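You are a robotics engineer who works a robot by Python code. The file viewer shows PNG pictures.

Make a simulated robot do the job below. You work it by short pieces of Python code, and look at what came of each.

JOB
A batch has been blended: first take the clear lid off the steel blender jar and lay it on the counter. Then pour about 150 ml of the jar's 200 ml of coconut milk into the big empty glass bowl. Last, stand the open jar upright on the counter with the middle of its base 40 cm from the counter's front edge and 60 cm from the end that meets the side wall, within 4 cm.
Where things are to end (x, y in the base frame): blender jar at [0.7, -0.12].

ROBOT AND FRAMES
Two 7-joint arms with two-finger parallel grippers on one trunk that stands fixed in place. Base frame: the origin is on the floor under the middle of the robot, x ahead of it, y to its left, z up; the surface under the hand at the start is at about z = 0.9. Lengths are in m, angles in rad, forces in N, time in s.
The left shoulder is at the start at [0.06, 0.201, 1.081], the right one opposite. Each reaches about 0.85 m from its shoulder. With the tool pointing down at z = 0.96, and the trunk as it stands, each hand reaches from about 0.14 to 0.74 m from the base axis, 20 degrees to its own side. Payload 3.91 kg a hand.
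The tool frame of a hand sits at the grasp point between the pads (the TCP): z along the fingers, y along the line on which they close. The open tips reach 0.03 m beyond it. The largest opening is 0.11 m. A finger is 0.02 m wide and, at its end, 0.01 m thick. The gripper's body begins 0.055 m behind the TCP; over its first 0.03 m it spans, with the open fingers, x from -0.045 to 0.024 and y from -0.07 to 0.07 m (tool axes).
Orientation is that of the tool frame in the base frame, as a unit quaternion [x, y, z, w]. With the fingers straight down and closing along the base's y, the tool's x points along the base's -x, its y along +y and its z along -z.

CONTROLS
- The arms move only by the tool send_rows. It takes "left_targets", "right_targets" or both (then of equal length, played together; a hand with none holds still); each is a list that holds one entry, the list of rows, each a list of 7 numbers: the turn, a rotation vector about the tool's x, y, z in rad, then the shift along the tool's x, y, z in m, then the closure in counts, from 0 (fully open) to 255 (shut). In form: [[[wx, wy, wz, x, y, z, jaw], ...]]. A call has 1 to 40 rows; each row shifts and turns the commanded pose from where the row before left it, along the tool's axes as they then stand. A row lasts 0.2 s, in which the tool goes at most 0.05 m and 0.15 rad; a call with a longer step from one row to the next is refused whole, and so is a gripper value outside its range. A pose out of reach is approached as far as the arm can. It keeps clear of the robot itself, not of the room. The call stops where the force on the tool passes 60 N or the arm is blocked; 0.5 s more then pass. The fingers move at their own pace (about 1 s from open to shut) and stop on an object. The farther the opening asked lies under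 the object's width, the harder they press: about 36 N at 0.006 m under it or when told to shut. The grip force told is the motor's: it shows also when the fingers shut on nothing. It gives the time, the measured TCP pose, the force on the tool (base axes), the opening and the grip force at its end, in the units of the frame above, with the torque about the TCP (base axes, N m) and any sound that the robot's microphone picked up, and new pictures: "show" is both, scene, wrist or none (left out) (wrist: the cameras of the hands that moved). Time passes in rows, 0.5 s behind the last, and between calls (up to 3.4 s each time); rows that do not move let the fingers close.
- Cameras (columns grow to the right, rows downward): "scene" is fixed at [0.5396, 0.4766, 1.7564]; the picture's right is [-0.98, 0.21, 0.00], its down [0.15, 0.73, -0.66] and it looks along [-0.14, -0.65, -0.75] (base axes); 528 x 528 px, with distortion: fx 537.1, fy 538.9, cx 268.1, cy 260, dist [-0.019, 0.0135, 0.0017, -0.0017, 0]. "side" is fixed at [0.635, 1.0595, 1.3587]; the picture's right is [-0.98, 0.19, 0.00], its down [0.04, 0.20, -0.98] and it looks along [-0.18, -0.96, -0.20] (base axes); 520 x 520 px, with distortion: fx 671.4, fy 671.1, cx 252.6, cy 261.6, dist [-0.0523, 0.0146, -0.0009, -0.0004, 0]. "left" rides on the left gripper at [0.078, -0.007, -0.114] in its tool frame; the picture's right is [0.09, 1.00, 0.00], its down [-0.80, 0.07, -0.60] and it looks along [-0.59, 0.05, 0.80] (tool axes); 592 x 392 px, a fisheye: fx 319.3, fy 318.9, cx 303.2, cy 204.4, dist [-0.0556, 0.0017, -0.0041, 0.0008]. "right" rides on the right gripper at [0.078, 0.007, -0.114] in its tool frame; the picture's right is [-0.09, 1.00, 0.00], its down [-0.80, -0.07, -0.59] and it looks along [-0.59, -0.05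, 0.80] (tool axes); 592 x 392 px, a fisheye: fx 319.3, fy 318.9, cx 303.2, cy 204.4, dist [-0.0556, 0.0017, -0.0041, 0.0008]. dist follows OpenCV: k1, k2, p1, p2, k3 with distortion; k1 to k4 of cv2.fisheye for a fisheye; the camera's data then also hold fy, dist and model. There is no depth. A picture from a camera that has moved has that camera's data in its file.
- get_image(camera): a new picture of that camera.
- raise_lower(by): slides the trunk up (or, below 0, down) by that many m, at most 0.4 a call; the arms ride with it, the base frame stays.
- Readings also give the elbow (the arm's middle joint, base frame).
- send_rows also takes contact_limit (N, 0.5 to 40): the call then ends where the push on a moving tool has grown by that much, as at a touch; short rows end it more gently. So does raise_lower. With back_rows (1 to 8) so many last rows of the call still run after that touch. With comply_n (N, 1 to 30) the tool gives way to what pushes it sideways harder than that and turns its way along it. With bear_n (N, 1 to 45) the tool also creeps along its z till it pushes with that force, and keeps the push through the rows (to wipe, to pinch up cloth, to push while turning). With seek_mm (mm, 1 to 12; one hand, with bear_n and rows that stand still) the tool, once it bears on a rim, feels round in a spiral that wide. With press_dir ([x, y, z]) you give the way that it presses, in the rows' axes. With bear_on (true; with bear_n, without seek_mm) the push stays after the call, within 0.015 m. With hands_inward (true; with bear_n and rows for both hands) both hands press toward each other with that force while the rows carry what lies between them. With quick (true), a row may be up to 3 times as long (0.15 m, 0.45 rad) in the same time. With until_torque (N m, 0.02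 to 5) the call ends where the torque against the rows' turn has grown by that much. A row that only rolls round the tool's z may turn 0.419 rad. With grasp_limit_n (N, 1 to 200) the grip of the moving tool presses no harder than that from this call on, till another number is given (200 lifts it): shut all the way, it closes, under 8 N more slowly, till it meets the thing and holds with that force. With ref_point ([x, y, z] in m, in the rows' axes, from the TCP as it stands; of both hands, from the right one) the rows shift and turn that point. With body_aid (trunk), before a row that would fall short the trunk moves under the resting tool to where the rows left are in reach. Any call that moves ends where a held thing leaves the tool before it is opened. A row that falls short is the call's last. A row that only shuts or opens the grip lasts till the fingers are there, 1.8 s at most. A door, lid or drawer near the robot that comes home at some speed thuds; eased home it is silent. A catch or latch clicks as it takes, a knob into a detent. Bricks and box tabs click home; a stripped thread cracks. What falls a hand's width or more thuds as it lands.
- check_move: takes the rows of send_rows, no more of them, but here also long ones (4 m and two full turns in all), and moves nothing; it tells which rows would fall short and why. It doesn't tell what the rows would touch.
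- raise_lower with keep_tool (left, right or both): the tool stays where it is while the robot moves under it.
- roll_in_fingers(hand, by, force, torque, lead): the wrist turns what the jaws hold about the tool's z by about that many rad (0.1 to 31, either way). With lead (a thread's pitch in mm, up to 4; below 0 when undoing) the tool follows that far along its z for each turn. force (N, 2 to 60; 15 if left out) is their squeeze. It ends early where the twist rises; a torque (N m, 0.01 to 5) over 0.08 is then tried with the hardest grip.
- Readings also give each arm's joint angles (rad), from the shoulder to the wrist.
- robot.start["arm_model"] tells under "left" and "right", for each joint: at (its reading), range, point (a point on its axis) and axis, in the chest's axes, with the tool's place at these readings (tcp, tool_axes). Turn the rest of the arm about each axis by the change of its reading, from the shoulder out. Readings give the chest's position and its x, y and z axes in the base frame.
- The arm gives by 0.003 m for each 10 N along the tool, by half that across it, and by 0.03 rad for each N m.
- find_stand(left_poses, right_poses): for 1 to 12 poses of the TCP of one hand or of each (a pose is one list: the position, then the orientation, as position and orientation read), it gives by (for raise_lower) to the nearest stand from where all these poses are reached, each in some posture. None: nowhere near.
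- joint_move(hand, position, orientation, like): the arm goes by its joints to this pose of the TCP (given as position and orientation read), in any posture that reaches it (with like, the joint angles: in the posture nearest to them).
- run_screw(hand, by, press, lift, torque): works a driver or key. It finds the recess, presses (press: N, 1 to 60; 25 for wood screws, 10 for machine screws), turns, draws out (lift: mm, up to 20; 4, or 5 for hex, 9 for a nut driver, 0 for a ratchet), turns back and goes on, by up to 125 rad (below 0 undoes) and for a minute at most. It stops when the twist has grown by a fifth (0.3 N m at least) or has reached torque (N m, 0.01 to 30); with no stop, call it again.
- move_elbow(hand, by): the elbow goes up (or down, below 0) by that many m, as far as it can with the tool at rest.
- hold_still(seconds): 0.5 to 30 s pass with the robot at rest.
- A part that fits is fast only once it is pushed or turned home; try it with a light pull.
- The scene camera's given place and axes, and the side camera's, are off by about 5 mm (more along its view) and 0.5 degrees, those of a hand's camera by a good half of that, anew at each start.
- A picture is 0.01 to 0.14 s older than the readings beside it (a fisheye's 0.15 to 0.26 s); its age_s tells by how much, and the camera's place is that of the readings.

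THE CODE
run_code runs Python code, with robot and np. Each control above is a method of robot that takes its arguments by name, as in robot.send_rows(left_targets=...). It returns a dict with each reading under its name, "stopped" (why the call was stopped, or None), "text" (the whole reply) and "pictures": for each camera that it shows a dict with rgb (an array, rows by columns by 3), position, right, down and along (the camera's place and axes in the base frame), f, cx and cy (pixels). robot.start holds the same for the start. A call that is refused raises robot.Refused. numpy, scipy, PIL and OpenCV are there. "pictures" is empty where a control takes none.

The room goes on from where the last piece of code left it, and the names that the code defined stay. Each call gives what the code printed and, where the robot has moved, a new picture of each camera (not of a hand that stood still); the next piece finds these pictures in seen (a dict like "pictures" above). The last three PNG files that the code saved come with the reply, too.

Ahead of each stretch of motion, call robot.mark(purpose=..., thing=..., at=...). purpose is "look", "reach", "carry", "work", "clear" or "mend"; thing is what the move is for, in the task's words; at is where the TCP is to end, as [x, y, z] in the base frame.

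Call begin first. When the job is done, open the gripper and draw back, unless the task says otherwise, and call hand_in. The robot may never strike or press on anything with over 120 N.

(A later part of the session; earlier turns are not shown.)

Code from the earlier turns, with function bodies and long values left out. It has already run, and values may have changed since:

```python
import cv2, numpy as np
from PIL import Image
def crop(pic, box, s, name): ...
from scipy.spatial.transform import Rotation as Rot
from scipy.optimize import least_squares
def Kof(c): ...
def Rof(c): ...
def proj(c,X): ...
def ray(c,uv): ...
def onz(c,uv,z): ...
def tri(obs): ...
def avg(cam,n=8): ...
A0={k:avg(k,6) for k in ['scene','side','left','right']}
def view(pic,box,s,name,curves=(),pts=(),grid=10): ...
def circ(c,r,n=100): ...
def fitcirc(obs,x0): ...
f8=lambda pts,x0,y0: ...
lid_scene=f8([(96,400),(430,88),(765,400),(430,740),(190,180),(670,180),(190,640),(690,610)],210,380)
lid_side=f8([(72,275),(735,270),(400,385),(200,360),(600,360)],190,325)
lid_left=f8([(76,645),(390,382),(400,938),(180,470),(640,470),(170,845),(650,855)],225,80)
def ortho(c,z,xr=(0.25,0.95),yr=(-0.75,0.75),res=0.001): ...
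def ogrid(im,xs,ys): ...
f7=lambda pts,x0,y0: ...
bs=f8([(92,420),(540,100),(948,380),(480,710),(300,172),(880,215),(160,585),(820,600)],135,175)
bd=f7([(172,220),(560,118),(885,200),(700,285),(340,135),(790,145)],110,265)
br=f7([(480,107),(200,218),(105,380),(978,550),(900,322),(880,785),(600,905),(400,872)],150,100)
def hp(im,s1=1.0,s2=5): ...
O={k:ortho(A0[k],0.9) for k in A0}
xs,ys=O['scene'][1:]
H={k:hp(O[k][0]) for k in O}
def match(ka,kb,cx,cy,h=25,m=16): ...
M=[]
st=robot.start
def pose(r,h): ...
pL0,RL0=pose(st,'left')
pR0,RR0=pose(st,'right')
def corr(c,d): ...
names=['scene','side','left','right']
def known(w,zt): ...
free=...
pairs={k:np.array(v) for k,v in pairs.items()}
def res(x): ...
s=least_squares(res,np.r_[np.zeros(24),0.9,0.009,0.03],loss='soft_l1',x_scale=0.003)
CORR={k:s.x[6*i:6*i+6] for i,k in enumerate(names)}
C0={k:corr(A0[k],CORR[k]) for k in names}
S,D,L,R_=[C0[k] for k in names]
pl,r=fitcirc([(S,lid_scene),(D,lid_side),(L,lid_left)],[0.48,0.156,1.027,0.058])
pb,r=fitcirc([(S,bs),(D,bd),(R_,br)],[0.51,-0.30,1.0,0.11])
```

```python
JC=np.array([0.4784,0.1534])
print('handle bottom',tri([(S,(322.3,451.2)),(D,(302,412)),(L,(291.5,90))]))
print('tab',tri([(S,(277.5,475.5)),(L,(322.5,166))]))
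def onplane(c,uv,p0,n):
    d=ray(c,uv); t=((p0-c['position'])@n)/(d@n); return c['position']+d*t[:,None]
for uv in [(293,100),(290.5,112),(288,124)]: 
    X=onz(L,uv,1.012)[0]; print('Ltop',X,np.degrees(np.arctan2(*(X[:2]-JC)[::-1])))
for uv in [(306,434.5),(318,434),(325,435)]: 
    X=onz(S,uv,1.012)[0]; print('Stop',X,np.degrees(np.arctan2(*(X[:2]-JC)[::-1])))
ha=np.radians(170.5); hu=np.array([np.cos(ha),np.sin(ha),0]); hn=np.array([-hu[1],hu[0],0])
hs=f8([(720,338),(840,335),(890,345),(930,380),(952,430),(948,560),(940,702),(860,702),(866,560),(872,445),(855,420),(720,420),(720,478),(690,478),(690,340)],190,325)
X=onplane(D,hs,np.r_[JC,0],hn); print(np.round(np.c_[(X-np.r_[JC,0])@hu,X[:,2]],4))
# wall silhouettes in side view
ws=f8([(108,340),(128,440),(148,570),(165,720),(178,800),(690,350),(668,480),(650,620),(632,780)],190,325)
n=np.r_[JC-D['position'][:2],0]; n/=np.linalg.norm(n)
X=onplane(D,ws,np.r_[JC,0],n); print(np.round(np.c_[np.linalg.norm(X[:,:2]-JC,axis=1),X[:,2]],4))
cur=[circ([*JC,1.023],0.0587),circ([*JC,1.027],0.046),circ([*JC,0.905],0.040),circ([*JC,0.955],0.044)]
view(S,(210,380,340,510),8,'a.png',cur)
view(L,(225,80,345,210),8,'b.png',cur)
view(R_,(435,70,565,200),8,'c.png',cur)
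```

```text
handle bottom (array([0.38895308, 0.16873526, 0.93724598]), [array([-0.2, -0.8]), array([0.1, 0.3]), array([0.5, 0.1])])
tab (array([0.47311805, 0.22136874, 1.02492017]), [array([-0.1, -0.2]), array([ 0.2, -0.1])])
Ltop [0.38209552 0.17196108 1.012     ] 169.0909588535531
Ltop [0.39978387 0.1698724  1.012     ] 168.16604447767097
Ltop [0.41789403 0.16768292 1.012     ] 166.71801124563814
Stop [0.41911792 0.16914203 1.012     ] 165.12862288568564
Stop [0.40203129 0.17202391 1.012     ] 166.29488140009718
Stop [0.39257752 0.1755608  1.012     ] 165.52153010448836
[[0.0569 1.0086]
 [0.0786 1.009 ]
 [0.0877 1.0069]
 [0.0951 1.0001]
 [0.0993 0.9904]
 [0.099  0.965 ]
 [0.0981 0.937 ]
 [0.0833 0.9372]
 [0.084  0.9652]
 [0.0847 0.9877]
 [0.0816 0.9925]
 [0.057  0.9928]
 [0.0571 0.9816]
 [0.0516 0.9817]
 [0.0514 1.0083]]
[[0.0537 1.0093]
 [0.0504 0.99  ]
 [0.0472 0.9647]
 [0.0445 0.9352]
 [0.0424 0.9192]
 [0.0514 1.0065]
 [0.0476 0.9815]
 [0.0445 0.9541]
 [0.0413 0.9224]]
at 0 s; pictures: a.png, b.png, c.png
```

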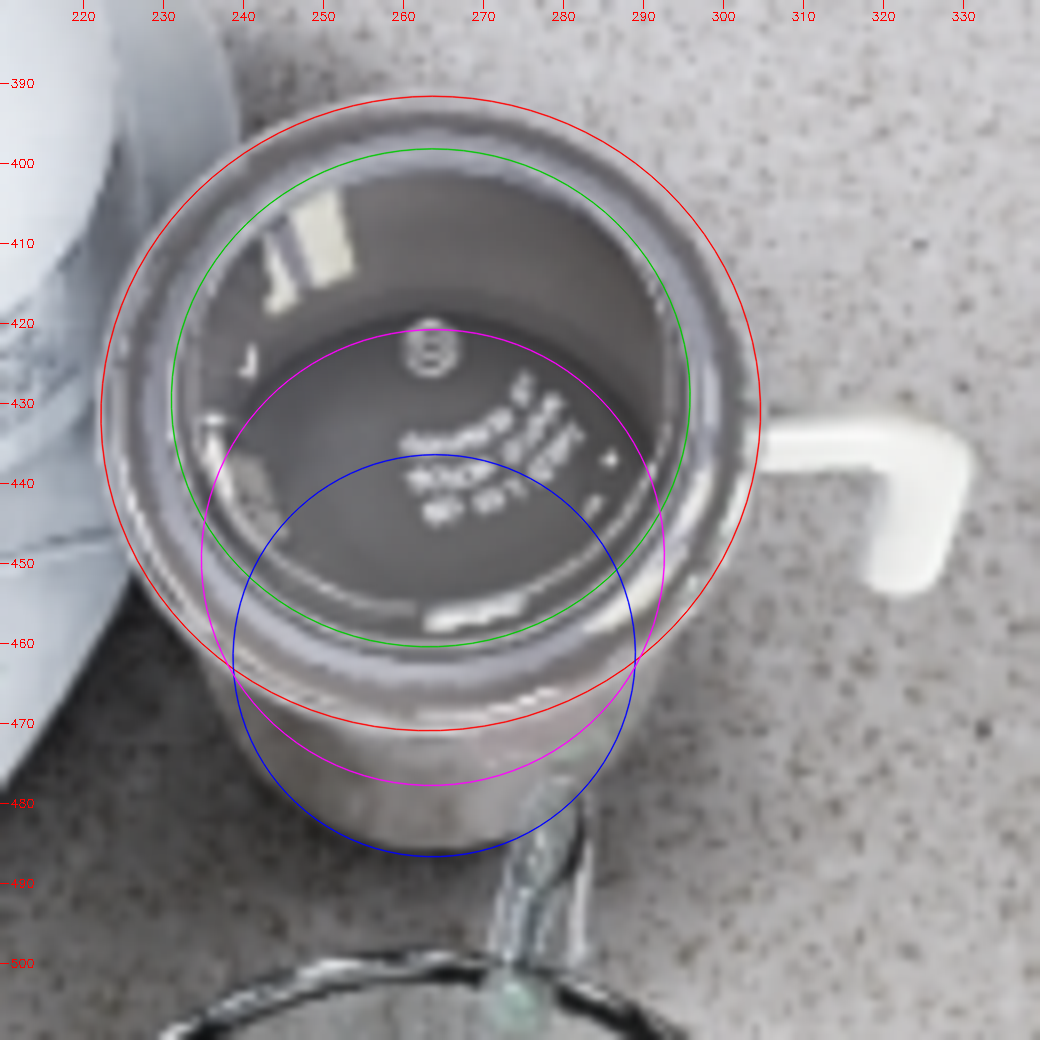

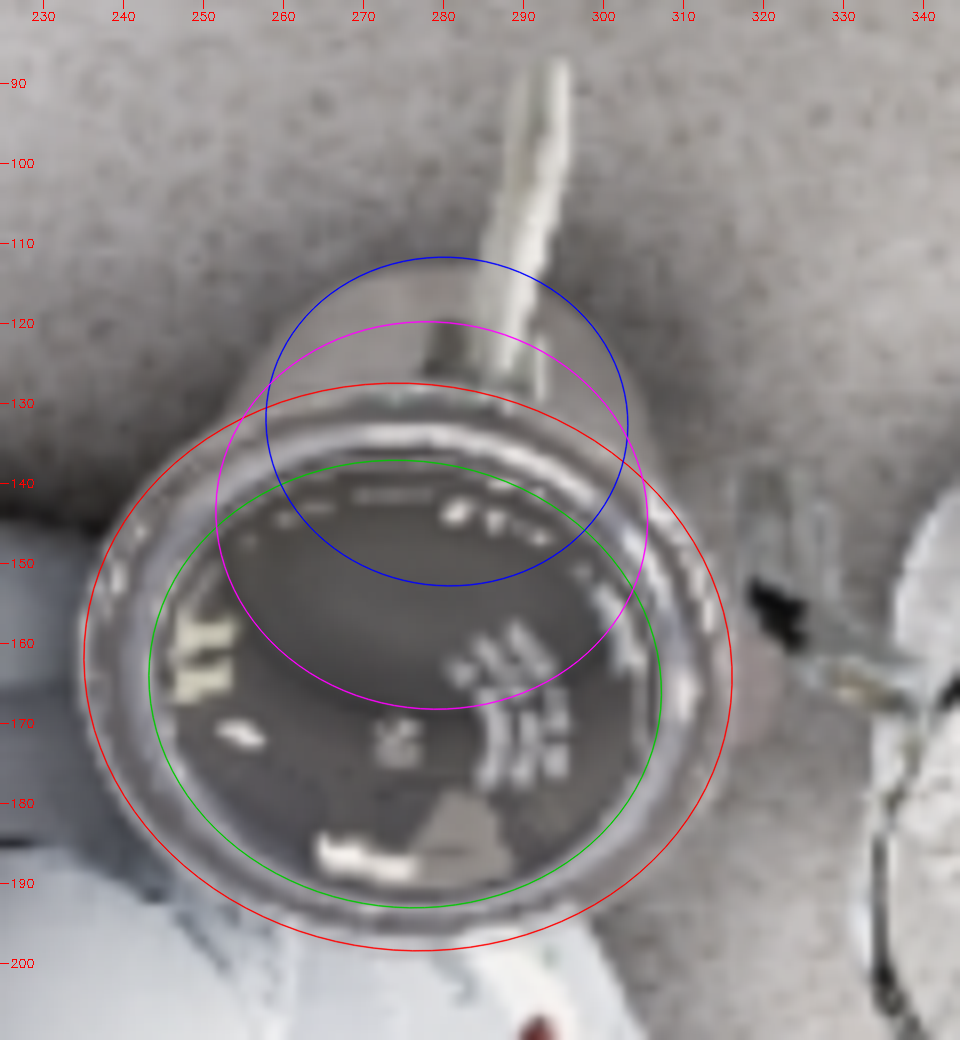

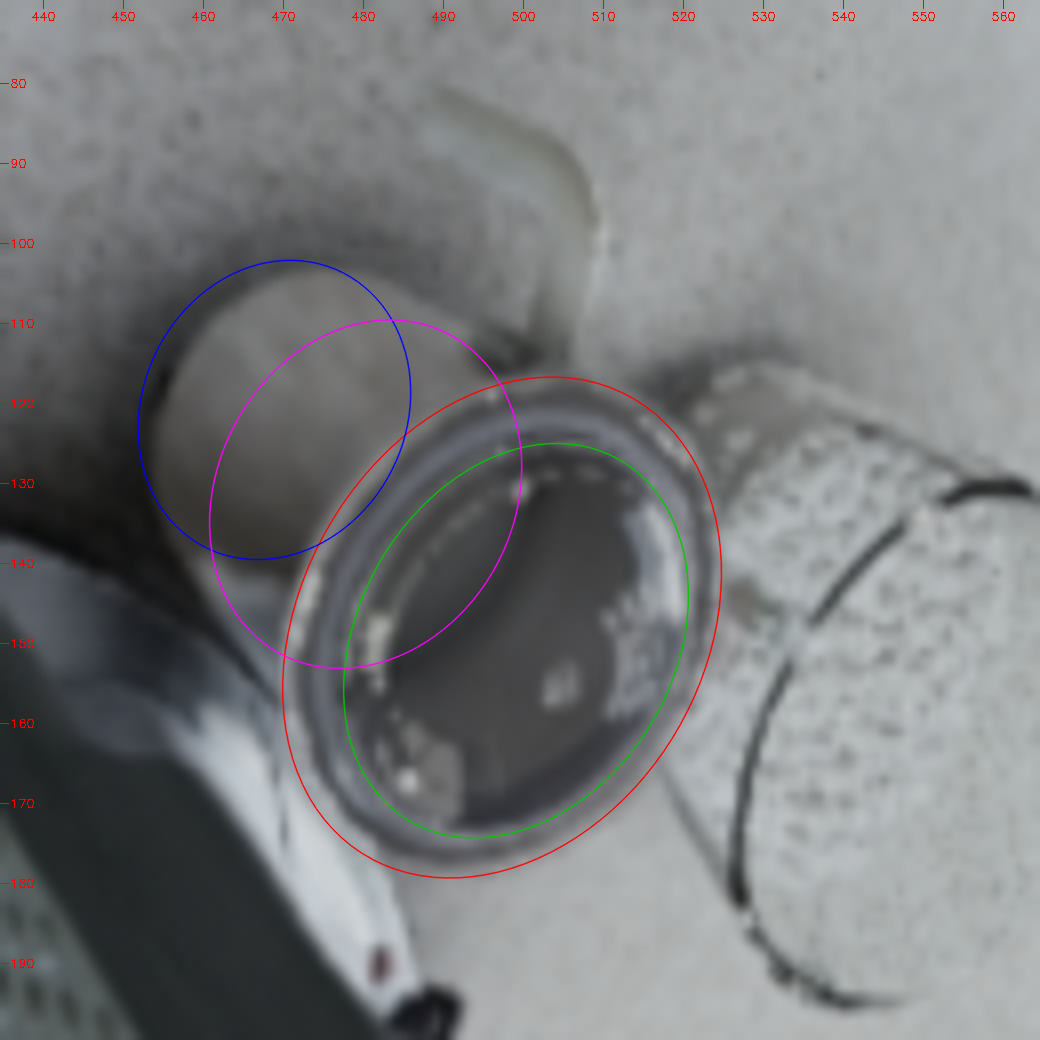

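```python
AM=st['arm_model']; CH=np.array(st['chest position'])
def fk(h,q,ch=None):
    ch=CH if ch is None else ch
    m=AM[h]; R=np.eye(3); t=np.zeros(3); pts=[];axs=[]
    for i in range(7):
        p=np.array(m['point'][i]); a=np.array(m['axis'][i]); a=a/np.linalg.norm(a)
        pts.append(R@p+t+ch); axs.append(R@a)
        Ri=Rot.from_rotvec(a*(q[i]-m['at'][i])).as_matrix()
        t=t+R@(p-Ri@p); R=R@Ri
    return R@np.array(m['tcp'])+t+ch, R@np.array(m['tool_axes']).T, np.array(pts), np.array(axs)
def ikstep(h,q,p,R,it=30,ch=None):
    q=np.array(q,float); lo,hi=np.array(AM[h]['range']).T
    for _ in range(it):
        P,Rc,pts,axs=fk(h,q,ch); e=np.r_[p-P,Rot.from_matrix(R@Rc.T).as_rotvec()*0.3]
        if np.linalg.norm(e)<1e-4: break
        J=np.vstack([np.cross(axs,P-pts).T,axs.T*0.3])
        w=np.clip(np.minimum(q-lo,hi-q)/0.4,0.02,1); 
        dq=w*(J.T@np.linalg.solve((J*w)@J.T+1e-4*np.eye(6),e)); dq*=min(1,0.3/np.abs(dq).max())
        q=np.clip(q+dq,lo,hi)
    return q,np.linalg.norm(e)
def frame(z,y):
    z=np.array(z,float); z/=np.linalg.norm(z); y=np.array(y,float); y-=z*(y@z); y/=np.linalg.norm(y)
    return np.c_[np.cross(y,z),y,z]
Z=np.array([0,0,1.])
def hgrasp(phi,top,ha=np.radians(170)):
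    hu=np.array([np.cos(ha),np.sin(ha),0]); z=-hu*np.cos(phi)-Z*np.sin(phi); y=np.cross(Z,-hu)*(-1 if top else 1)
    R=frame(z,y); mid=np.r_[JC,1.0005]+hu*0.079
    return mid-z*0.013,R
rng=np.random.default_rng(0)
for h in ['right','left']:
  lo,hi=np.array(AM[h]['range']).T
  for phi in [15,25,35,45]:
    for top in [0,1]:
        p,R=hgrasp(np.radians(phi),top); sols=[]
        for k in range(12):
            q0=np.array(AM[h]['at'])+rng.normal(0,0.6,7)*(k>0); q0[6]+=rng.choice([-2,0,2])*(k>0)
            q,e=ikstep(h,np.clip(q0,lo+.05,hi-.05),p,R,80)
            if e<1e-3: sols.append((np.min(np.minimum(q-lo,hi-q)),q))
        sols.sort(key=lambda a:-a[0])
        arg={h+'_poses':[list(p)+list(Rot.from_matrix(R).as_quat())]}
        fs=robot.find_stand(**arg)
        print(h,phi,top,len(sols),(round(sols[0][0],2),np.round(sols[0][1],2),np.round(fk(h,sols[0][1])[2][[3,5]],2).tolist()) if sols else None, fs.get('by'))
print(fs)
```

```text
right 15 0 9 (np.float64(0.57), array([-1.65,  1.26, -0.54,  1.71, -1.22,  0.93,  2.43]), [[0.04, 0.06, 1.29], [0.19, 0.2, 1.06]]) 0.0
right 15 1 5 (np.float64(0.78), array([-1.37,  1.16, -0.18,  1.71, -1.49,  1.23, -0.64]), [[0.12, 0.04, 1.31], [0.19, 0.2, 1.06]]) 0.0
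right 25 0 10 (np.float64(0.69), array([-1.49,  1.12, -0.38,  1.7 , -1.23,  0.96,  2.31]), [[0.08, 0.03, 1.32], [0.21, 0.2, 1.09]]) 0.0
right 25 1 5 (np.float64(0.89), array([-1.32,  1.07, -0.15,  1.7 , -1.39,  1.12, -0.78]), [[0.13, 0.01, 1.33], [0.21, 0.2, 1.09]]) 0.0
right 35 0 12 (np.float64(0.8), array([-1.25,  1.  , -0.11,  1.68, -1.26,  1.04,  2.2 ]), [[0.15, -0.01, 1.35], [0.22, 0.2, 1.13]]) 0.0
right 35 1 9 (np.float64(0.97), array([-1.26,  1.  , -0.12,  1.68, -1.25,  1.03, -0.95]), [[0.15, -0.01, 1.35], [0.22, 0.2, 1.13]]) 0.0
right 45 0 10 (np.float64(0.98), array([-1.14,  0.94, -0.02,  1.64, -1.13,  1.02,  2.02]), [[0.17, -0.04, 1.35], [0.25, 0.19, 1.15]]) 0.0
right 45 1 4 (np.float64(1.01), array([-1.19,  0.95, -0.09,  1.64, -1.08,  0.98, -1.14]), [[0.16, -0.03, 1.35], [0.25, 0.19, 1.15]]) 0.0
left 15 0 0 None -0.2
left 15 1 0 None -0.2
left 25 0 0 None -0.2
left 25 1 0 None -0.2
left 35 0 11 (np.float64(0.04), array([ 1.12,  0.86,  1.54,  2.62, -2.28,  1.13,  1.6 ]), [[0.17, 0.49, 1.21], [0.22, 0.2, 1.13]]) -0.1
left 35 1 12 (np.float64(0.03), array([ 0.34,  0.19,  0.48,  2.62, -2.76,  0.63, -0.69]), [[0.12, 0.34, 1.39], [0.22, 0.2, 1.13]]) -0.1
left 45 0 10 (np.float64(0.14), array([ 0.85,  0.21,  1.1 ,  2.51, -2.08,  0.49,  1.81]), [[0.11, 0.36, 1.37], [0.25, 0.19, 1.15]]) 0.0
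left 45 1 12 (np.float64(0.14), array([ 1.74, -0.4 ,  1.75,  2.51,  2.58,  0.26,  0.47]), [[0.08, 0.19, 1.42], [0.25, 0.19, 1.15]]) 0.0
{'stopped': None, 'text': 'by: 0.0', 'by': 0.0, 'pictures': {}}
at 0 s; pictures: scene, side
```

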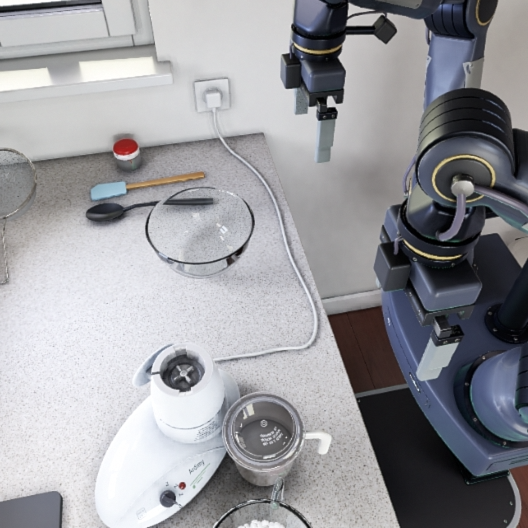

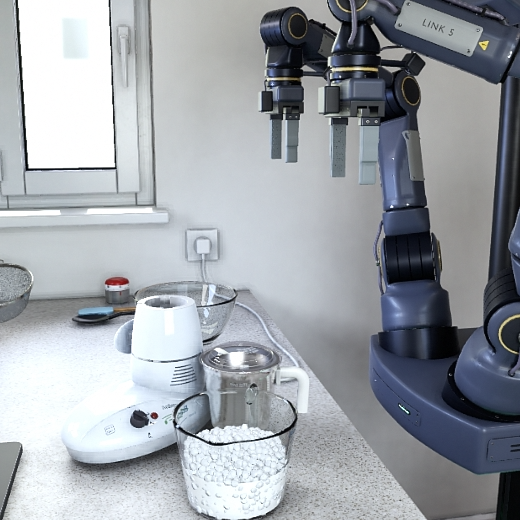

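```python
print('tower top', fitcirc([(S,[(151,378),(182,343),(213,374),(182,410)]),(D,[(136.5,302.5),(166,294.5),(194.5,301),(165,310)])],[0.575,0.08,1.1,0.045]))
print('fin',tri([(S,(133.5,381)),(D,(114,343))]))
jl=[(334,195),(343,168),(380,148.5),(402,151),(345,213.5),(375,227.5)]
jr=[(527,180),(532,156),(560,130.5),(575,147),(542,195)]
js=[(232,510),(262,500),(292,508)]
print('jug rim',fitcirc([(L,jl),(R_,jr),(S,js),(D,[(173.5,418),(296.5,417),(272,434.5)])],[0.51,0.33,1.02,0.07]))
print('packet',onz(L,[(473,128),(505,139),(451,175),(477,200)],0.91))
CMD={'left':pose(st,'left'),'right':pose(st,'right')}
def rows_from(p,R,way):
    rows=[]
    for P,Q,j in way:
        rows.append([*map(float,Rot.from_matrix(R.T@Q).as_rotvec()),*map(float,R.T@(P-p)),float(j)]); p,R=P,Q
    return rows
def stats(rows):
    a=np.array(rows); return len(a),round(np.linalg.norm(a[:,:3],axis=1).max(),3),round(np.linalg.norm(a[:,3:6],axis=1).max(),4)
def ease(n,k=0.25):
    t=(np.arange(n)+0.5)/n; v=np.minimum(1,np.minimum(t,1-t)/k*0.85+0.15) if k>0 else np.ones(n)
    return np.cumsum(v)/v.sum()
def jaw(gap): return 255*(1-gap/0.11)
PHI=np.radians(21)
pG,RG=hgrasp(PHI,1); print('grasp',pG,(pG-np.r_[JC,0])@hu)
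_,RP=hgrasp(np.radians(30),1); pP=pG+hu*0.014+Z*0.05
q0=np.array(st['right_joint angles'])
qP,e=ikstep('right',[-1.32,1.0,-0.15,1.7,-1.3,1.1,-0.85],pP,RP,100); print(qP,e,fk('right',qP)[2][[3,5]])
n=26; way=[]
P1,R1=fk('right',qP)[:2]; Pa,Ra=fk('right',q0)[:2]
for s_ in ease(n):
    P,Q,pts,_=fk('right',q0+(qP-q0)*s_)
    P=P+(1-s_)*(pR0-Pa)+s_*(pP-P1)
    Q=Rot.from_matrix(Q).as_matrix()
    way.append((P,Q,jaw(0.11-0.06*s_)))
    print(np.round(P,3),np.round(P+0.03*Q[:,2],3),np.round(pts[5],3))
way[-1]=(pP,RP,way[-1][2])
rows=rows_from(pR0,RR0,way); print(stats(rows))
print(robot.check_move(right_targets=[rows+rows_from(pP,RP,[(pG,RG,jaw(0.05))])])['text'])
```

```text
tower top (array([0.57842728, 0.08637082, 1.09550459, 0.04560373]), array([2.2, 4.3, 2.4, 3.7, 1.5, 1.4, 1.6, 0.9]))
fin (array([0.6575111 , 0.03435312, 1.01704212]), [array([-0.4,  0. ]), array([0.3, 0. ])])
jug rim (array([0.51294492, 0.31781655, 1.01529783, 0.07366729]), array([0.3, 0.3, 0. , 0.6, 2.3, 1.2, 0.7, 0.2, 0.1, 0.6, 0.1, 0.1, 0.2,
       0.5, 0.8, 0.3, 0.8]))
packet [[0.41796271 0.5160177  0.91      ]
 [0.42537995 0.60605131 0.91      ]
 [0.52746078 0.50010179 0.91      ]
 [0.58171288 0.59295798 0.91      ]]
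grasp [0.38864802 0.1692257  1.00515878] 0.09113307534406724
[-1.32689581  0.93333423 -0.12095498  1.68158449 -1.25321975  1.13850221
 -0.97572697] 7.713640574196048e-06 [[ 0.12588729 -0.02277373  1.36052606]
 [ 0.19999944  0.2024181   1.15763996]]
[ 0.344 -0.155  1.315] [ 0.344 -0.155  1.285] [ 0.341 -0.152  1.52 ]
[ 0.347 -0.15   1.311] [ 0.347 -0.151  1.281] [ 0.342 -0.143  1.517]
[ 0.351 -0.143  1.307] [ 0.352 -0.145  1.277] [ 0.343 -0.129  1.512]
[ 0.356 -0.135  1.301] [ 0.358 -0.138  1.271] [ 0.344 -0.113  1.506]
[ 0.362 -0.124  1.294] [ 0.365 -0.129  1.265] [ 0.344 -0.092  1.497]
[ 0.369 -0.112  1.286] [ 0.373 -0.118  1.257] [ 0.344 -0.069  1.486]
[ 0.377 -0.098  1.277] [ 0.382 -0.105  1.248] [ 0.343 -0.044  1.472]
[ 0.384 -0.083  1.267] [ 0.39  -0.092  1.239] [ 0.34  -0.019  1.458]
[ 0.39  -0.068  1.257] [ 0.398 -0.079  1.231] [0.337 0.005 1.442]
[ 0.396 -0.053  1.248] [ 0.405 -0.065  1.222] [0.332 0.028 1.425]
[ 0.401 -0.037  1.237] [ 0.412 -0.05   1.212] [0.327 0.05  1.408]
[ 0.405 -0.021  1.227] [ 0.418 -0.034  1.203] [0.32 0.07 1.39]
[ 0.409 -0.005  1.216] [ 0.423 -0.018  1.193] [0.313 0.089 1.371]
[0.411 0.012 1.204] [ 4.270e-01 -1.000e-03  1.183e+00] [0.305 0.107 1.352]
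[0.413 0.03  1.192] [0.43  0.016 1.172] [0.296 0.124 1.332]
[0.413 0.047 1.179] [0.432 0.034 1.16 ] [0.286 0.139 1.311]
[0.413 0.065 1.165] [0.433 0.053 1.147] [0.275 0.152 1.29 ]
[0.411 0.083 1.15 ] [0.432 0.071 1.133] [0.265 0.164 1.269]
[0.407 0.101 1.134] [0.43  0.09  1.118] [0.253 0.175 1.248]
[0.402 0.119 1.118] [0.426 0.109 1.102] [0.241 0.184 1.227]
[0.396 0.134 1.102] [0.421 0.125 1.087] [0.23  0.19  1.208]
[0.391 0.146 1.088] [0.416 0.139 1.073] [0.221 0.195 1.193]
[0.385 0.156 1.076] [0.411 0.149 1.061] [0.213 0.198 1.18 ]
[0.381 0.163 1.067] [0.406 0.158 1.052] [0.207 0.2   1.169]
[0.377 0.168 1.06 ] [0.403 0.163 1.045] [0.203 0.202 1.162]
[0.375 0.172 1.055] [0.4   0.167 1.04 ] [0.2   0.202 1.158]
(26, np.float64(0.161), np.float64(0.0249))
right hand would fall short: row 13, 14, 15, 16, 17, 18, 19, 20, 21, 22, 23, 24, 25, 26, 27 (row 13: the arm would meet the other arm; short by 0.016 m and 0.122 rad; another posture of the arm reaches the last pose; with body_aid the robot looks for a place from which the rows are in reach)
at 0 s; pictures: scene, side
```

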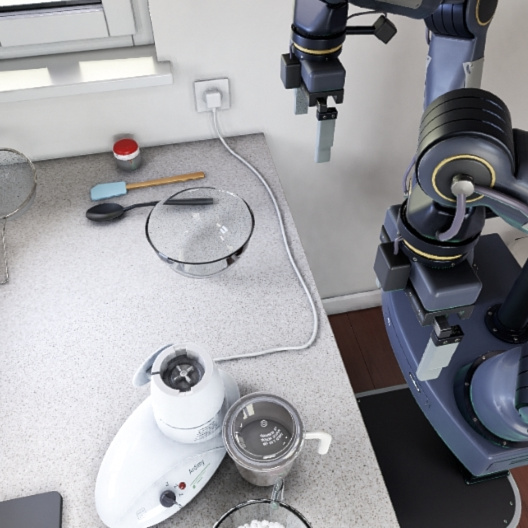

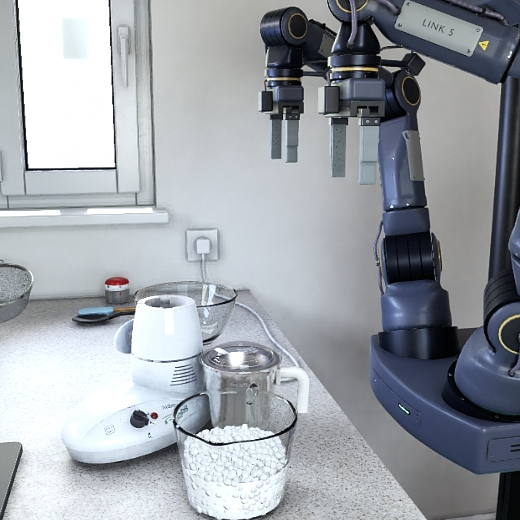

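```python
from scipy.spatial.transform import Slerp
def bez(P,s):
    P=[np.array(p,float) for p in P]
    while len(P)>1: P=[a*(1-s)+b*s for a,b in zip(P[:-1],P[1:])]
    return P[0]
def slerp(R0,R1,s): return R0@Rot.from_rotvec(Rot.from_matrix(R0.T@R1).as_rotvec()*s).as_matrix()
def Rz(a): return Rot.from_rotvec([0,0,a]).as_matrix()
WL=0.205
w0=pR0-WL*RR0[:,2]; w1=pP-WL*RP[:,2]
# swing the fingers forward and roll the camera to the top on the way
Rsw=frame(RP[:,2],-RP[:,1])
def rollsign(sg):
    n=28; way=[]
    for s_ in ease(n,0.2):
        Q=slerp(RR0,Rsw,s_)@Rz(sg*np.pi*s_)
        w=bez([w0,[0.30,-0.12,1.33],[0.215,0.04,1.21],w1],s_)
        way.append((w+WL*Q[:,2],Q,jaw(0.11-0.06*s_)))
    return way
la=np.radians(62); RLid=frame(-Z,[np.cos(la),np.sin(la),0])
pLh=np.r_[JC,1.15]+RLid[:,0]*0.012
wayL=[(bez([pL0,[0.45,0.175,1.30],pLh],s_),slerp(RL0,RLid,s_),0) for s_ in ease(28,0.3)]
rowsL=rows_from(pL0,RL0,wayL)
for sg in (1,-1):
    way=rollsign(sg); q=q0
    for P,Q,_ in way: q,e=ikstep('right',q,P,Q)
    rows=rows_from(pR0,RR0,way); print(sg,stats(rows),np.round(q,2))
    ext=rows_from(pP,RP,[(pG,RG,jaw(0.05))]); extL=rows_from(pLh,RLid,[(np.r_[JC,1.055],RLid,0)])
    print(robot.check_move(right_targets=[rows+ext],left_targets=[rowsL+extL])['text'])
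    if abs(q[6])<1.5:
        for P,Q,_ in way[::2]: print(np.round(P,3),np.round(P+0.03*Q[:,2],3))
```

```text
1 (28, np.float64(0.149), np.float64(0.0221)) [-1.97  2.06 -1.99  1.75  1.39  1.17  3.  ]
right hand would fall short: row 18, 19, 20, 21, 22, 23, 24, 25, 26, 27, 28, 29 (row 18: the arm would meet the robot's body; short by 0.017 m and 0.14 rad; another posture of the arm reaches the last pose; with body_aid the robot looks for a place from which the rows are in reach)
-1 (28, np.float64(0.136), np.float64(0.0221)) [-1.41  0.95 -0.24  1.68 -1.18  1.07 -1.  ]
every row is in reach
[ 0.343 -0.157  1.311] [ 0.343 -0.157  1.281]
[ 0.346 -0.152  1.289] [ 0.347 -0.153  1.259]
[ 0.35  -0.143  1.255] [ 0.354 -0.143  1.226]
[ 0.355 -0.126  1.215] [ 0.361 -0.127  1.186]
[ 0.358 -0.105  1.179] [ 0.367 -0.106  1.151]
[ 0.361 -0.08   1.148] [ 0.372 -0.082  1.12 ]
[ 0.362 -0.053  1.122] [ 0.376 -0.054  1.095]
[ 0.363 -0.022  1.1  ] [ 0.379 -0.024  1.074]
[0.364 0.011 1.082] [0.382 0.009 1.058]
[0.365 0.046 1.069] [0.386 0.043 1.047]
[0.367 0.083 1.06 ] [0.389 0.08  1.04 ]
[0.37  0.121 1.055] [0.393 0.117 1.037]
[0.372 0.15  1.054] [0.397 0.145 1.038]
[0.374 0.167 1.055] [0.4   0.163 1.04 ]
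at 0 s; pictures: scene, side
```

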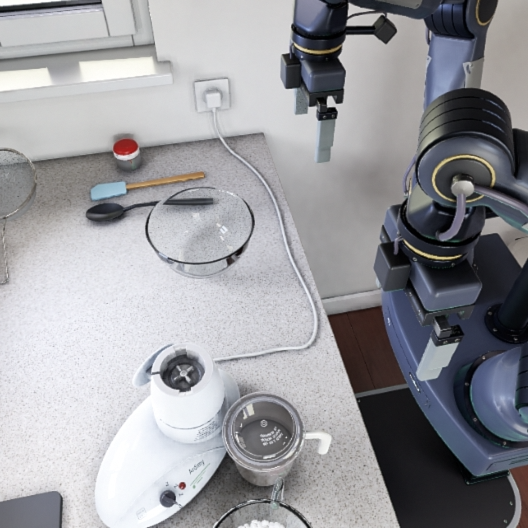

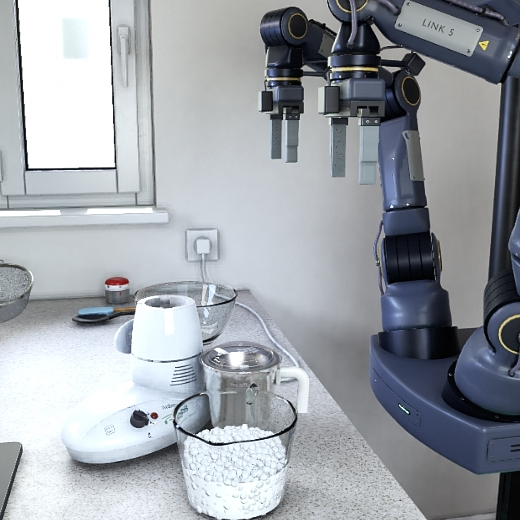

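```python
print(robot.check_move(right_targets=[[[0,0,-2.0,-0.6,0,0,0]]])['text'])
print(robot.check_move(right_targets=[[[0,0,0,-0.6,0,0,0],[0,0,-2.0,0,0,0,0]]])['text'])
print(robot.check_move(right_targets=[[[0,0,-2.0,0,0,0,0],[0,0,0,-0.6,0,0,0]]])['text'])
print(robot.get_image(camera='side')['text'])
way=[]
for s_ in ease(28,0.2):
    Q=slerp(RR0,Rsw,s_)@Rz(-np.pi*s_)
    w=bez([w0,[0.30,-0.12,1.33],[0.20,0.10,1.25],w1],s_)
    way.append((w+WL*Q[:,2],Q,jaw(0.11-0.06*s_)))
rows=rows_from(pR0,RR0,way); print(stats(rows),stats(rowsL))
print(robot.check_move(right_targets=[rows+ext],left_targets=[rowsL+extL])['text'])
for P,Q,j in way[16:]:
    g=0.11*(1-j/255)/2+0.012
    T=np.array([P+Q@[a,b,0.03] for a in(-.01,.01) for b in(-g,g)])
    print(np.round(P,3),'low',T[:,2].min().round(3),'rho',np.linalg.norm(T[:,:2]-JC,axis=1).min().round(3))
```

```text
right hand would fall short: row 1 (row 1: joint 6 at its end (1 is at the shoulder); short by 0.457 m and 1.518 rad; no clear posture reaches the last pose from here; with body_aid the robot looks for a place from which the rows are in reach)
right hand would fall short: row 1, 2 (row 1: joint 6 at its end (1 is at the shoulder); short by 0.457 m and 0.0 rad; no clear posture reaches the last pose from here; with body_aid the robot looks for a place from which the rows are in reach)
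right hand would fall short: row 2 (row 2: the arm would meet the other arm; short by 0.244 m and 0.0 rad; no clear posture reaches the last pose from here; with body_aid the robot looks for a place from which the rows are in reach)
taken
(28, np.float64(0.136), np.float64(0.0217)) (28, np.float64(0.023), np.float64(0.012))
every row is in reach
[0.358 0.038 1.1  ] low 1.047 rho 0.115
[0.358 0.055 1.093] low 1.041 rho 0.1
[0.359 0.073 1.086] low 1.036 rho 0.089
[0.36  0.09  1.081] low 1.033 rho 0.081
[0.361 0.106 1.075] low 1.031 rho 0.073
[0.363 0.122 1.071] low 1.03 rho 0.07
[0.366 0.137 1.066] low 1.03 rho 0.071
[0.368 0.148 1.063] low 1.03 rho 0.074
[0.37  0.158 1.06 ] low 1.03 rho 0.077
[0.372 0.164 1.058] low 1.031 rho 0.08
[0.374 0.169 1.056] low 1.031 rho 0.082
[0.375 0.172 1.055] low 1.031 rho 0.083
at 0 s; pictures: scene, side
```

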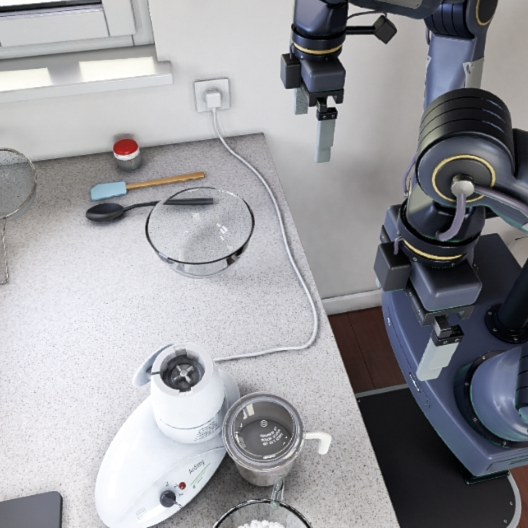

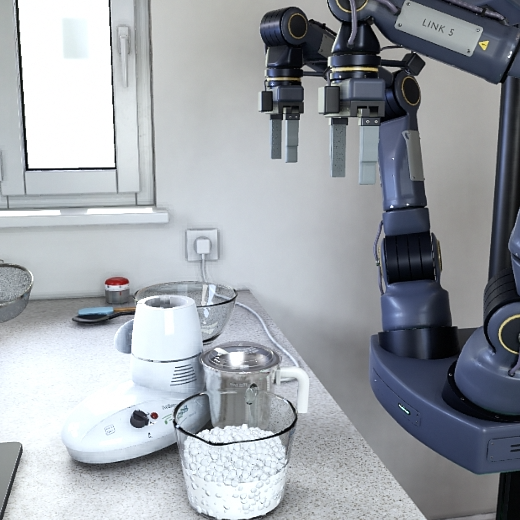

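```python
def brief(r,hs=('left','right')):
    print('t',r['time'],'stopped',r['stopped'],'chest',r.get('chest position'))
    for h in hs:
        if h+'_position' in r:
            p,Q=pose(r,h); print(h,p,'err mm',np.round((p-CMD[h][0])*1000,1),'deg',np.round(np.degrees(Rot.from_matrix(Q@CMD[h][1].T).as_rotvec()),2),'F',r[h+'_force'],'T',r[h+'_ft_torque'],'gap',r[h+'_finger_gap'],'grip',r[h+'_finger_force'],'q',r[h+'_joint angles'])
LOG=[]
def go(left=None,right=None,**kw):
    a={}
    for h,w in (('left',left),('right',right)):
        if w: a[h+'_targets']=[rows_from(*CMD[h],w)]
    r=robot.send_rows(**a,**kw); LOG.append(r)
    for h,w in (('left',left),('right',right)):
        if w: CMD[h]=(np.array(w[-1][0]),np.array(w[-1][1])) if not r['stopped'] else pose(r,h)
    brief(r); return r
robot.mark(purpose='reach',thing='blender jar handle and clear lid',at=[float(v) for v in pP])
r=go(left=wayL,right=way)
print(r['text'])
```

```text
t 7.2 stopped None chest [0.0017, 0.0011, 1.0796]
left [0.4665 0.1608 1.152 ] err mm [-1.3  1.8  2. ] deg [-0.28 -0.17 -0.02] F [0.2, 0.0, -0.1] T [-0.02, 0.03, 0.01] gap 0.1102 grip 0.1 q [-0.281, 0.372, 0.052, 1.426, -0.349, 1.466, -0.101]
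right [0.3744 0.1708 1.0564] err mm [-0.4 -0.7  1.2] deg [0.07 0.43 0.08] F [0.7, -0.1, -0.5] T [-0.02, -0.02, -0.01] gap 0.0497 grip 0.1 q [-1.407, 0.934, -0.23, 1.691, -1.183, 1.072, -1.004]
time: 7.2
left_position: [0.4665, 0.1608, 1.152]
left_orientation: [0.242, 0.97, -0.002, 0.002]
left_force: [0.2, 0.0, -0.1]
left_ft_torque: [-0.02, 0.03, 0.01]
left_finger_gap: 0.1102
left_finger_force: 0.1
left_joint angles: [-0.281, 0.372, 0.052, 1.426, -0.349, 1.466, -0.101]
left_elbow: [0.1778, 0.277, 1.3885]
right_position: [0.3744, 0.1708, 1.0564]
right_orientation: [0.865, -0.075, 0.495, 0.043]
right_force: [0.7, -0.1, -0.5]
right_ft_torque: [-0.02, -0.02, -0.01]
right_finger_gap: 0.0497
right_finger_force: 0.1
right_joint angles: [-1.407, 0.934, -0.23, 1.691, -1.183, 1.072, -1.004]
right_elbow: [0.1038, -0.0199, 1.3612]
left joints allow a turn about the tool's z of: [3.142, -3.316]
right joints allow a turn about the tool's z of: [1.571, -2.094]
trunk travel left (down, up): [-0.525, 0.065]
chest position: [0.0017, 0.0011, 1.0796]
chest axes: [[1.0, 0.0, -0.0013], [0.0, 1.0, -0.0011], [0.0013, 0.0011, 1.0]]
at 7 s; pictures: scene, right, left, side
```

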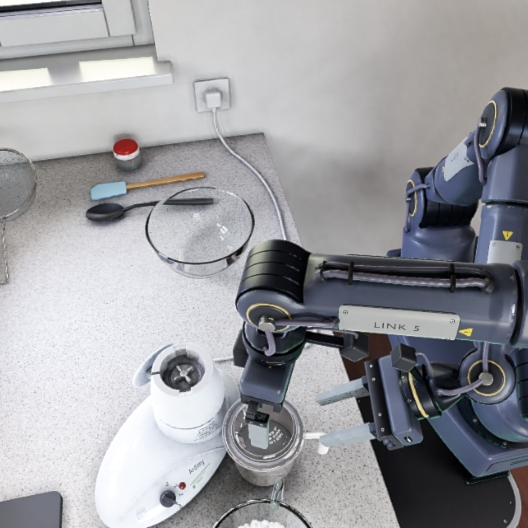

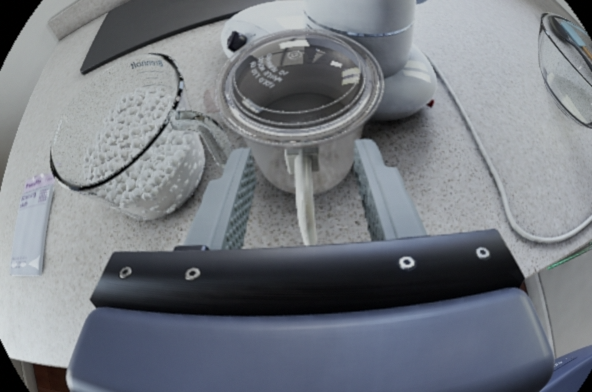

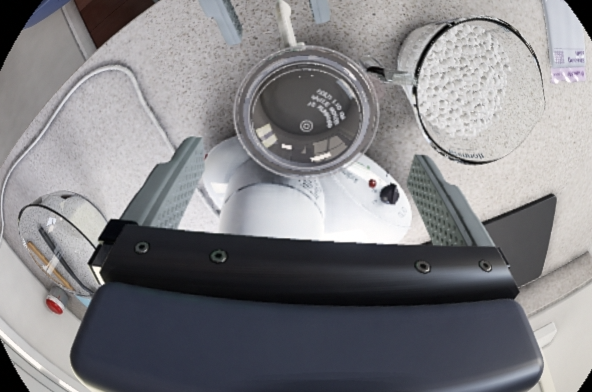

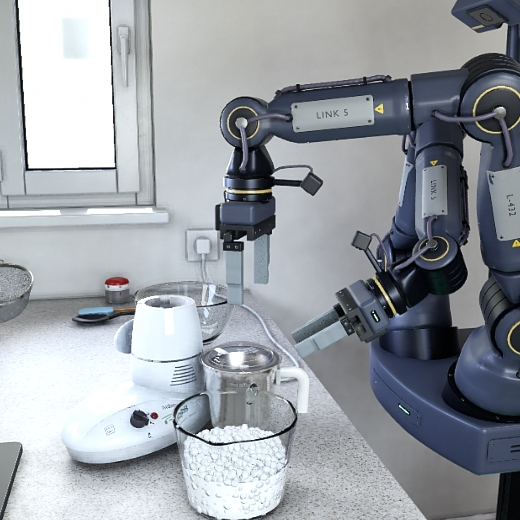

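```python
def shot(k,n=6): return corr(avg(k,n),CORR[k])
C1={k:shot(k) for k in names}
h170=np.array([np.cos(np.radians(170)),np.sin(np.radians(170)),0])
HP=np.array([[0.057,1.009],[0.0786,1.009],[0.0877,1.0069],[0.0951,1.0],[0.099,0.99],[0.0985,0.937],[0.0835,0.937],[0.0847,0.9877],[0.0816,0.9925],[0.057,0.9928]])
HC=np.array([np.r_[JC,z]+h170*r_ for r_,z in HP])
view(C1['right'],(195,15,395,190),6,'a.png')
view(C1['left'],(225,0,400,190),6,'b.png')
view(C1['right'],(195,15,395,255),5,'c.png',[circ([*JC,1.023],0.0587),circ([*JC,1.027],0.046),HC],[[*JC,1.0433]])
```

```text
at 7 s; pictures: a.png, b.png, c.png
```

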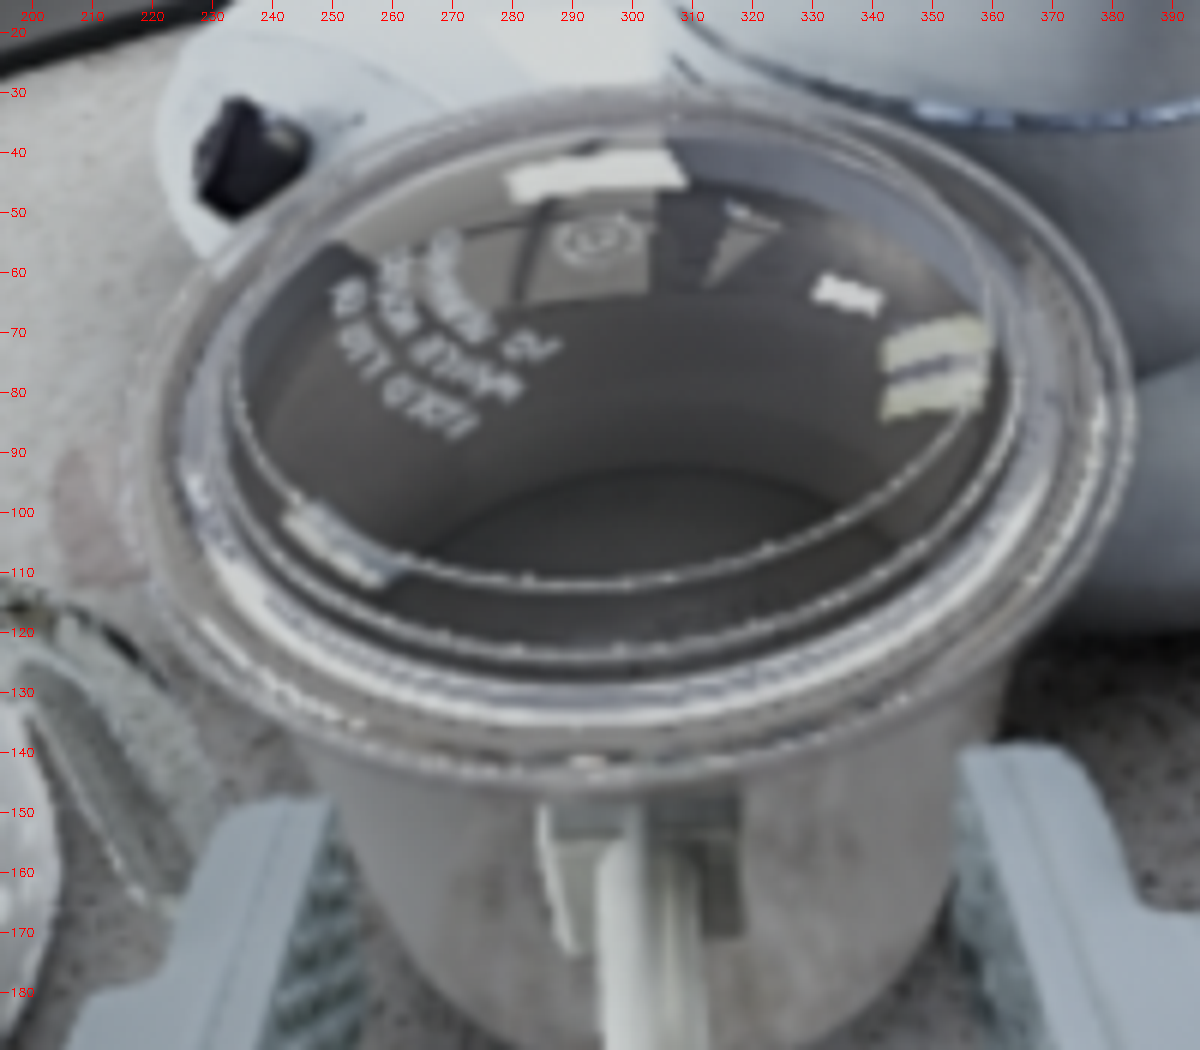

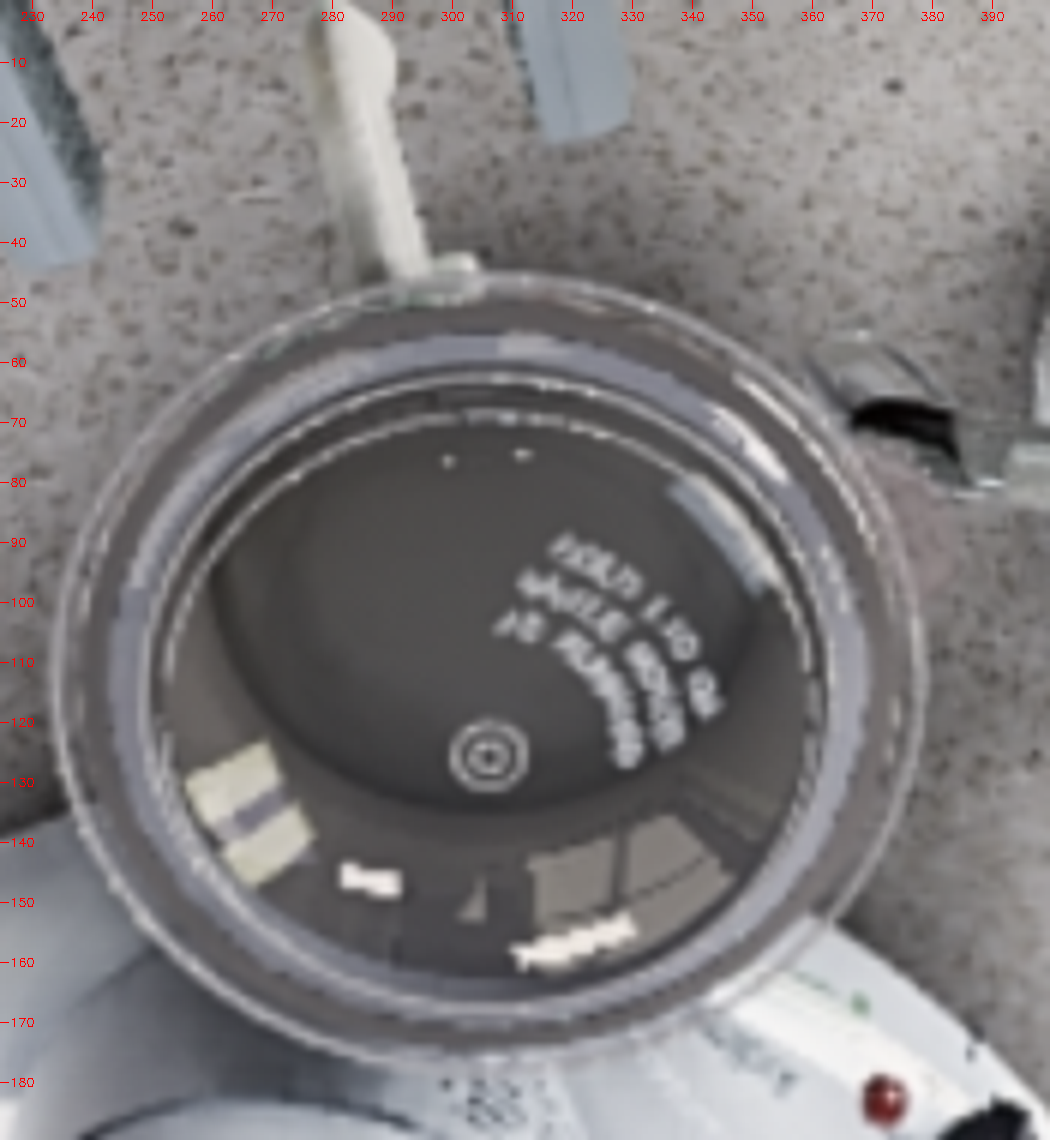

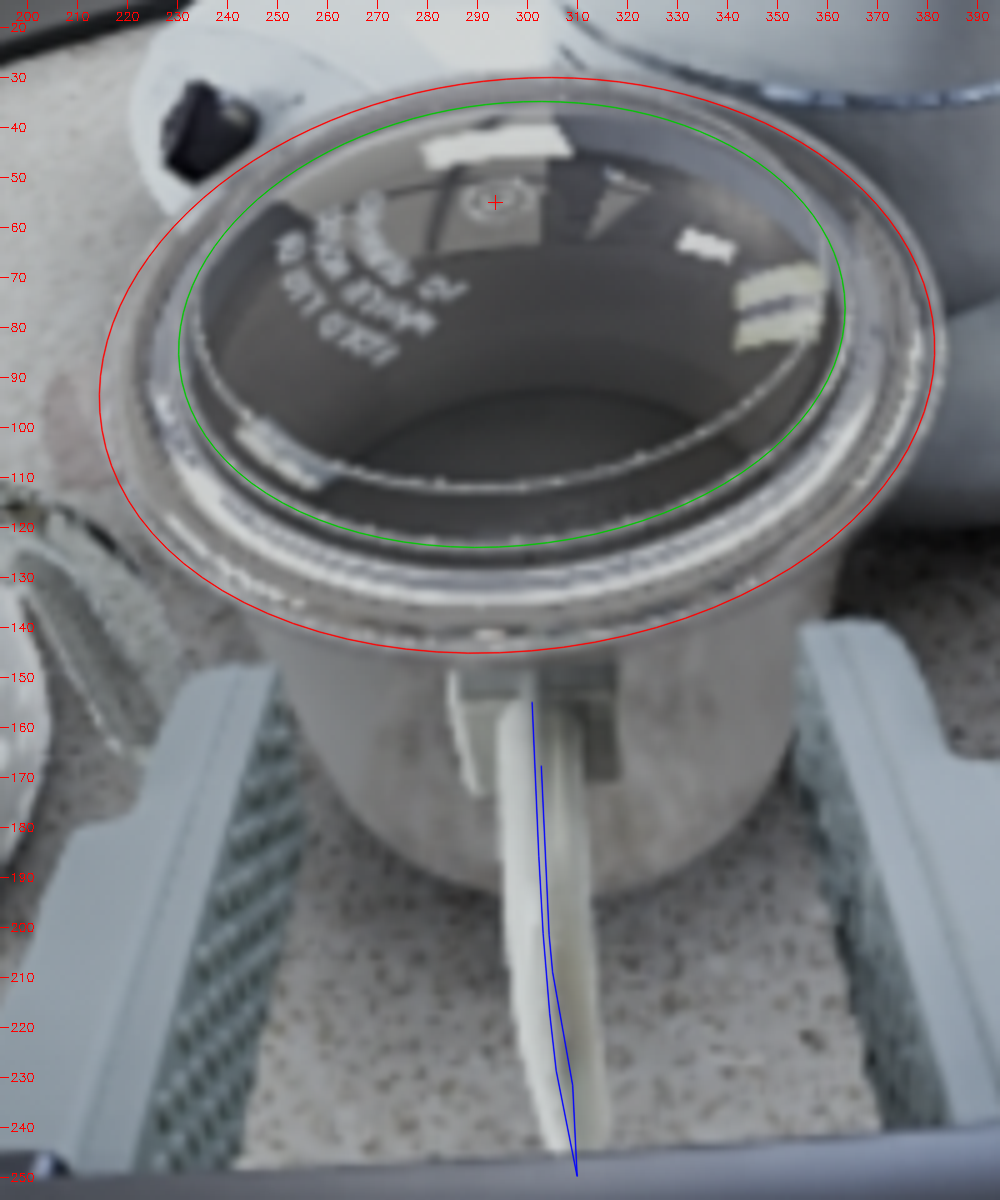

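```python
fs_=lambda pts,x0,y0,s:[((u+.5)/s-.5+x0,(v+.5)/s-.5+y0) for u,v in pts]
r2R=fs_([(238,390),(262,470),(440,572),(560,586),(680,575),(770,547),(850,510),(915,462),(960,415)],195,15,6)
r2L=fs_([(168,660),(200,580),(295,478),(400,428),(500,415),(600,432),(790,620),(812,690)],225,0,6)
r1R=fs_([(222,430),(255,535),(330,602),(450,646),(570,656),(700,643),(830,595),(920,540),(990,465),(1016,380)],195,15,6)
r1L=fs_([(146,700),(190,552),(280,450),(400,390),(500,378),(640,408),(750,490),(815,605),(828,710),(790,860),(500,1005),(400,995),(250,925)],225,0,6)
flR=fs_([(1137,410),(1100,270),(1100,540),(590,792),(900,728),(300,725),(130,450),(170,320)],195,15,6)
flL=fs_([(52,700),(100,520),(230,350),(520,272),(720,335),(930,690),(880,860),(120,905),(300,1035)],225,0,6)
for nm,a,b,x0 in [('shoulder',r2R,r2L,[*JC,1.033,0.043]),('base',r1R,r1L,[*JC,1.027,0.046]),('flange',flR,flL,[*JC,1.023,0.0585])]:
    print(nm,*fitcirc([(C1['right'],a),(C1['left'],b)],x0))
print('logo',tri([(C1['right'],fs_([(597,241)],195,15,6)[0]),(C1['left'],fs_([(488,757)],225,0,6)[0])]))
print('logo2',tri([(C1['right'],fs_([(597,241)],195,15,6)[0]),(S,(263.3,423))]))
print('logo3',tri([(C1['left'],fs_([(488,757)],225,0,6)[0]),(S,(263.3,423))]))
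# text points on the dome
for a,b in [((462,425),(562,548)),((340,295),(708,700)),((515,392),(530,585)),((548,345),(505,625)),((445,240),(625,758))]:
    X,e=tri([(C1['right'],fs_([a],195,15,6)[0]),(C1['left'],fs_([b],225,0,6)[0])]); print(np.linalg.norm(X[:2]-JC).round(4),X[2].round(4),e)
```

```text
shoulder [0.47922801 0.1536306  1.03269022 0.04228322] [1.  0.2 0.2 0.2 0.1 0.5 0.3 0.  1.  0.3 0.5 0.4 0.2 0.7 1.  0.3 0.7]
base [0.47967566 0.15371825 1.02486787 0.04598157] [1.2 0.4 0.1 0.3 0.7 0.5 1.  0.3 1.1 1.7 0.4 1.1 0.6 0.4 0.7 1.2 0.7 0.2
 0.1 1.6 0.8 0.8 0.2]
flange [0.48054959 0.15281295 1.02016873 0.06032137] [1.2 3.1 0.2 0.3 0.9 1.6 1.9 0.  1.3 2.8 0.4 1.4 1.2 1.5 0.6 0.4 1.9]
logo (array([0.47880488, 0.1536584 , 1.0430588 ]), [array([-0.8,  0.2]), array([-0.6,  0.3])])
logo2 (array([0.47840905, 0.15328149, 1.04340779]), [array([-0.1,  0.1]), array([-0. , -0.1])])
logo3 (array([0.47835861, 0.1541991 , 1.0446041 ]), [array([-0.2,  0.3]), array([0.1, 0.2])])
0.0279 1.0392 [array([-0.8,  0.3]), array([-0.6,  0.3])]
0.0289 1.0397 [array([-0.4,  0.1]), array([-0.3,  0.2])]
0.0219 1.0394 [array([-1.3,  0.4]), array([-1. ,  0.5])]
0.0173 1.0427 [array([-1.2,  0.4]), array([-1. ,  0.4])]
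0.0177 1.0421 [array([-0.6,  0.2]), array([-0.5,  0.2])]
at 7 s; pictures: none, as the robot has not moved
```

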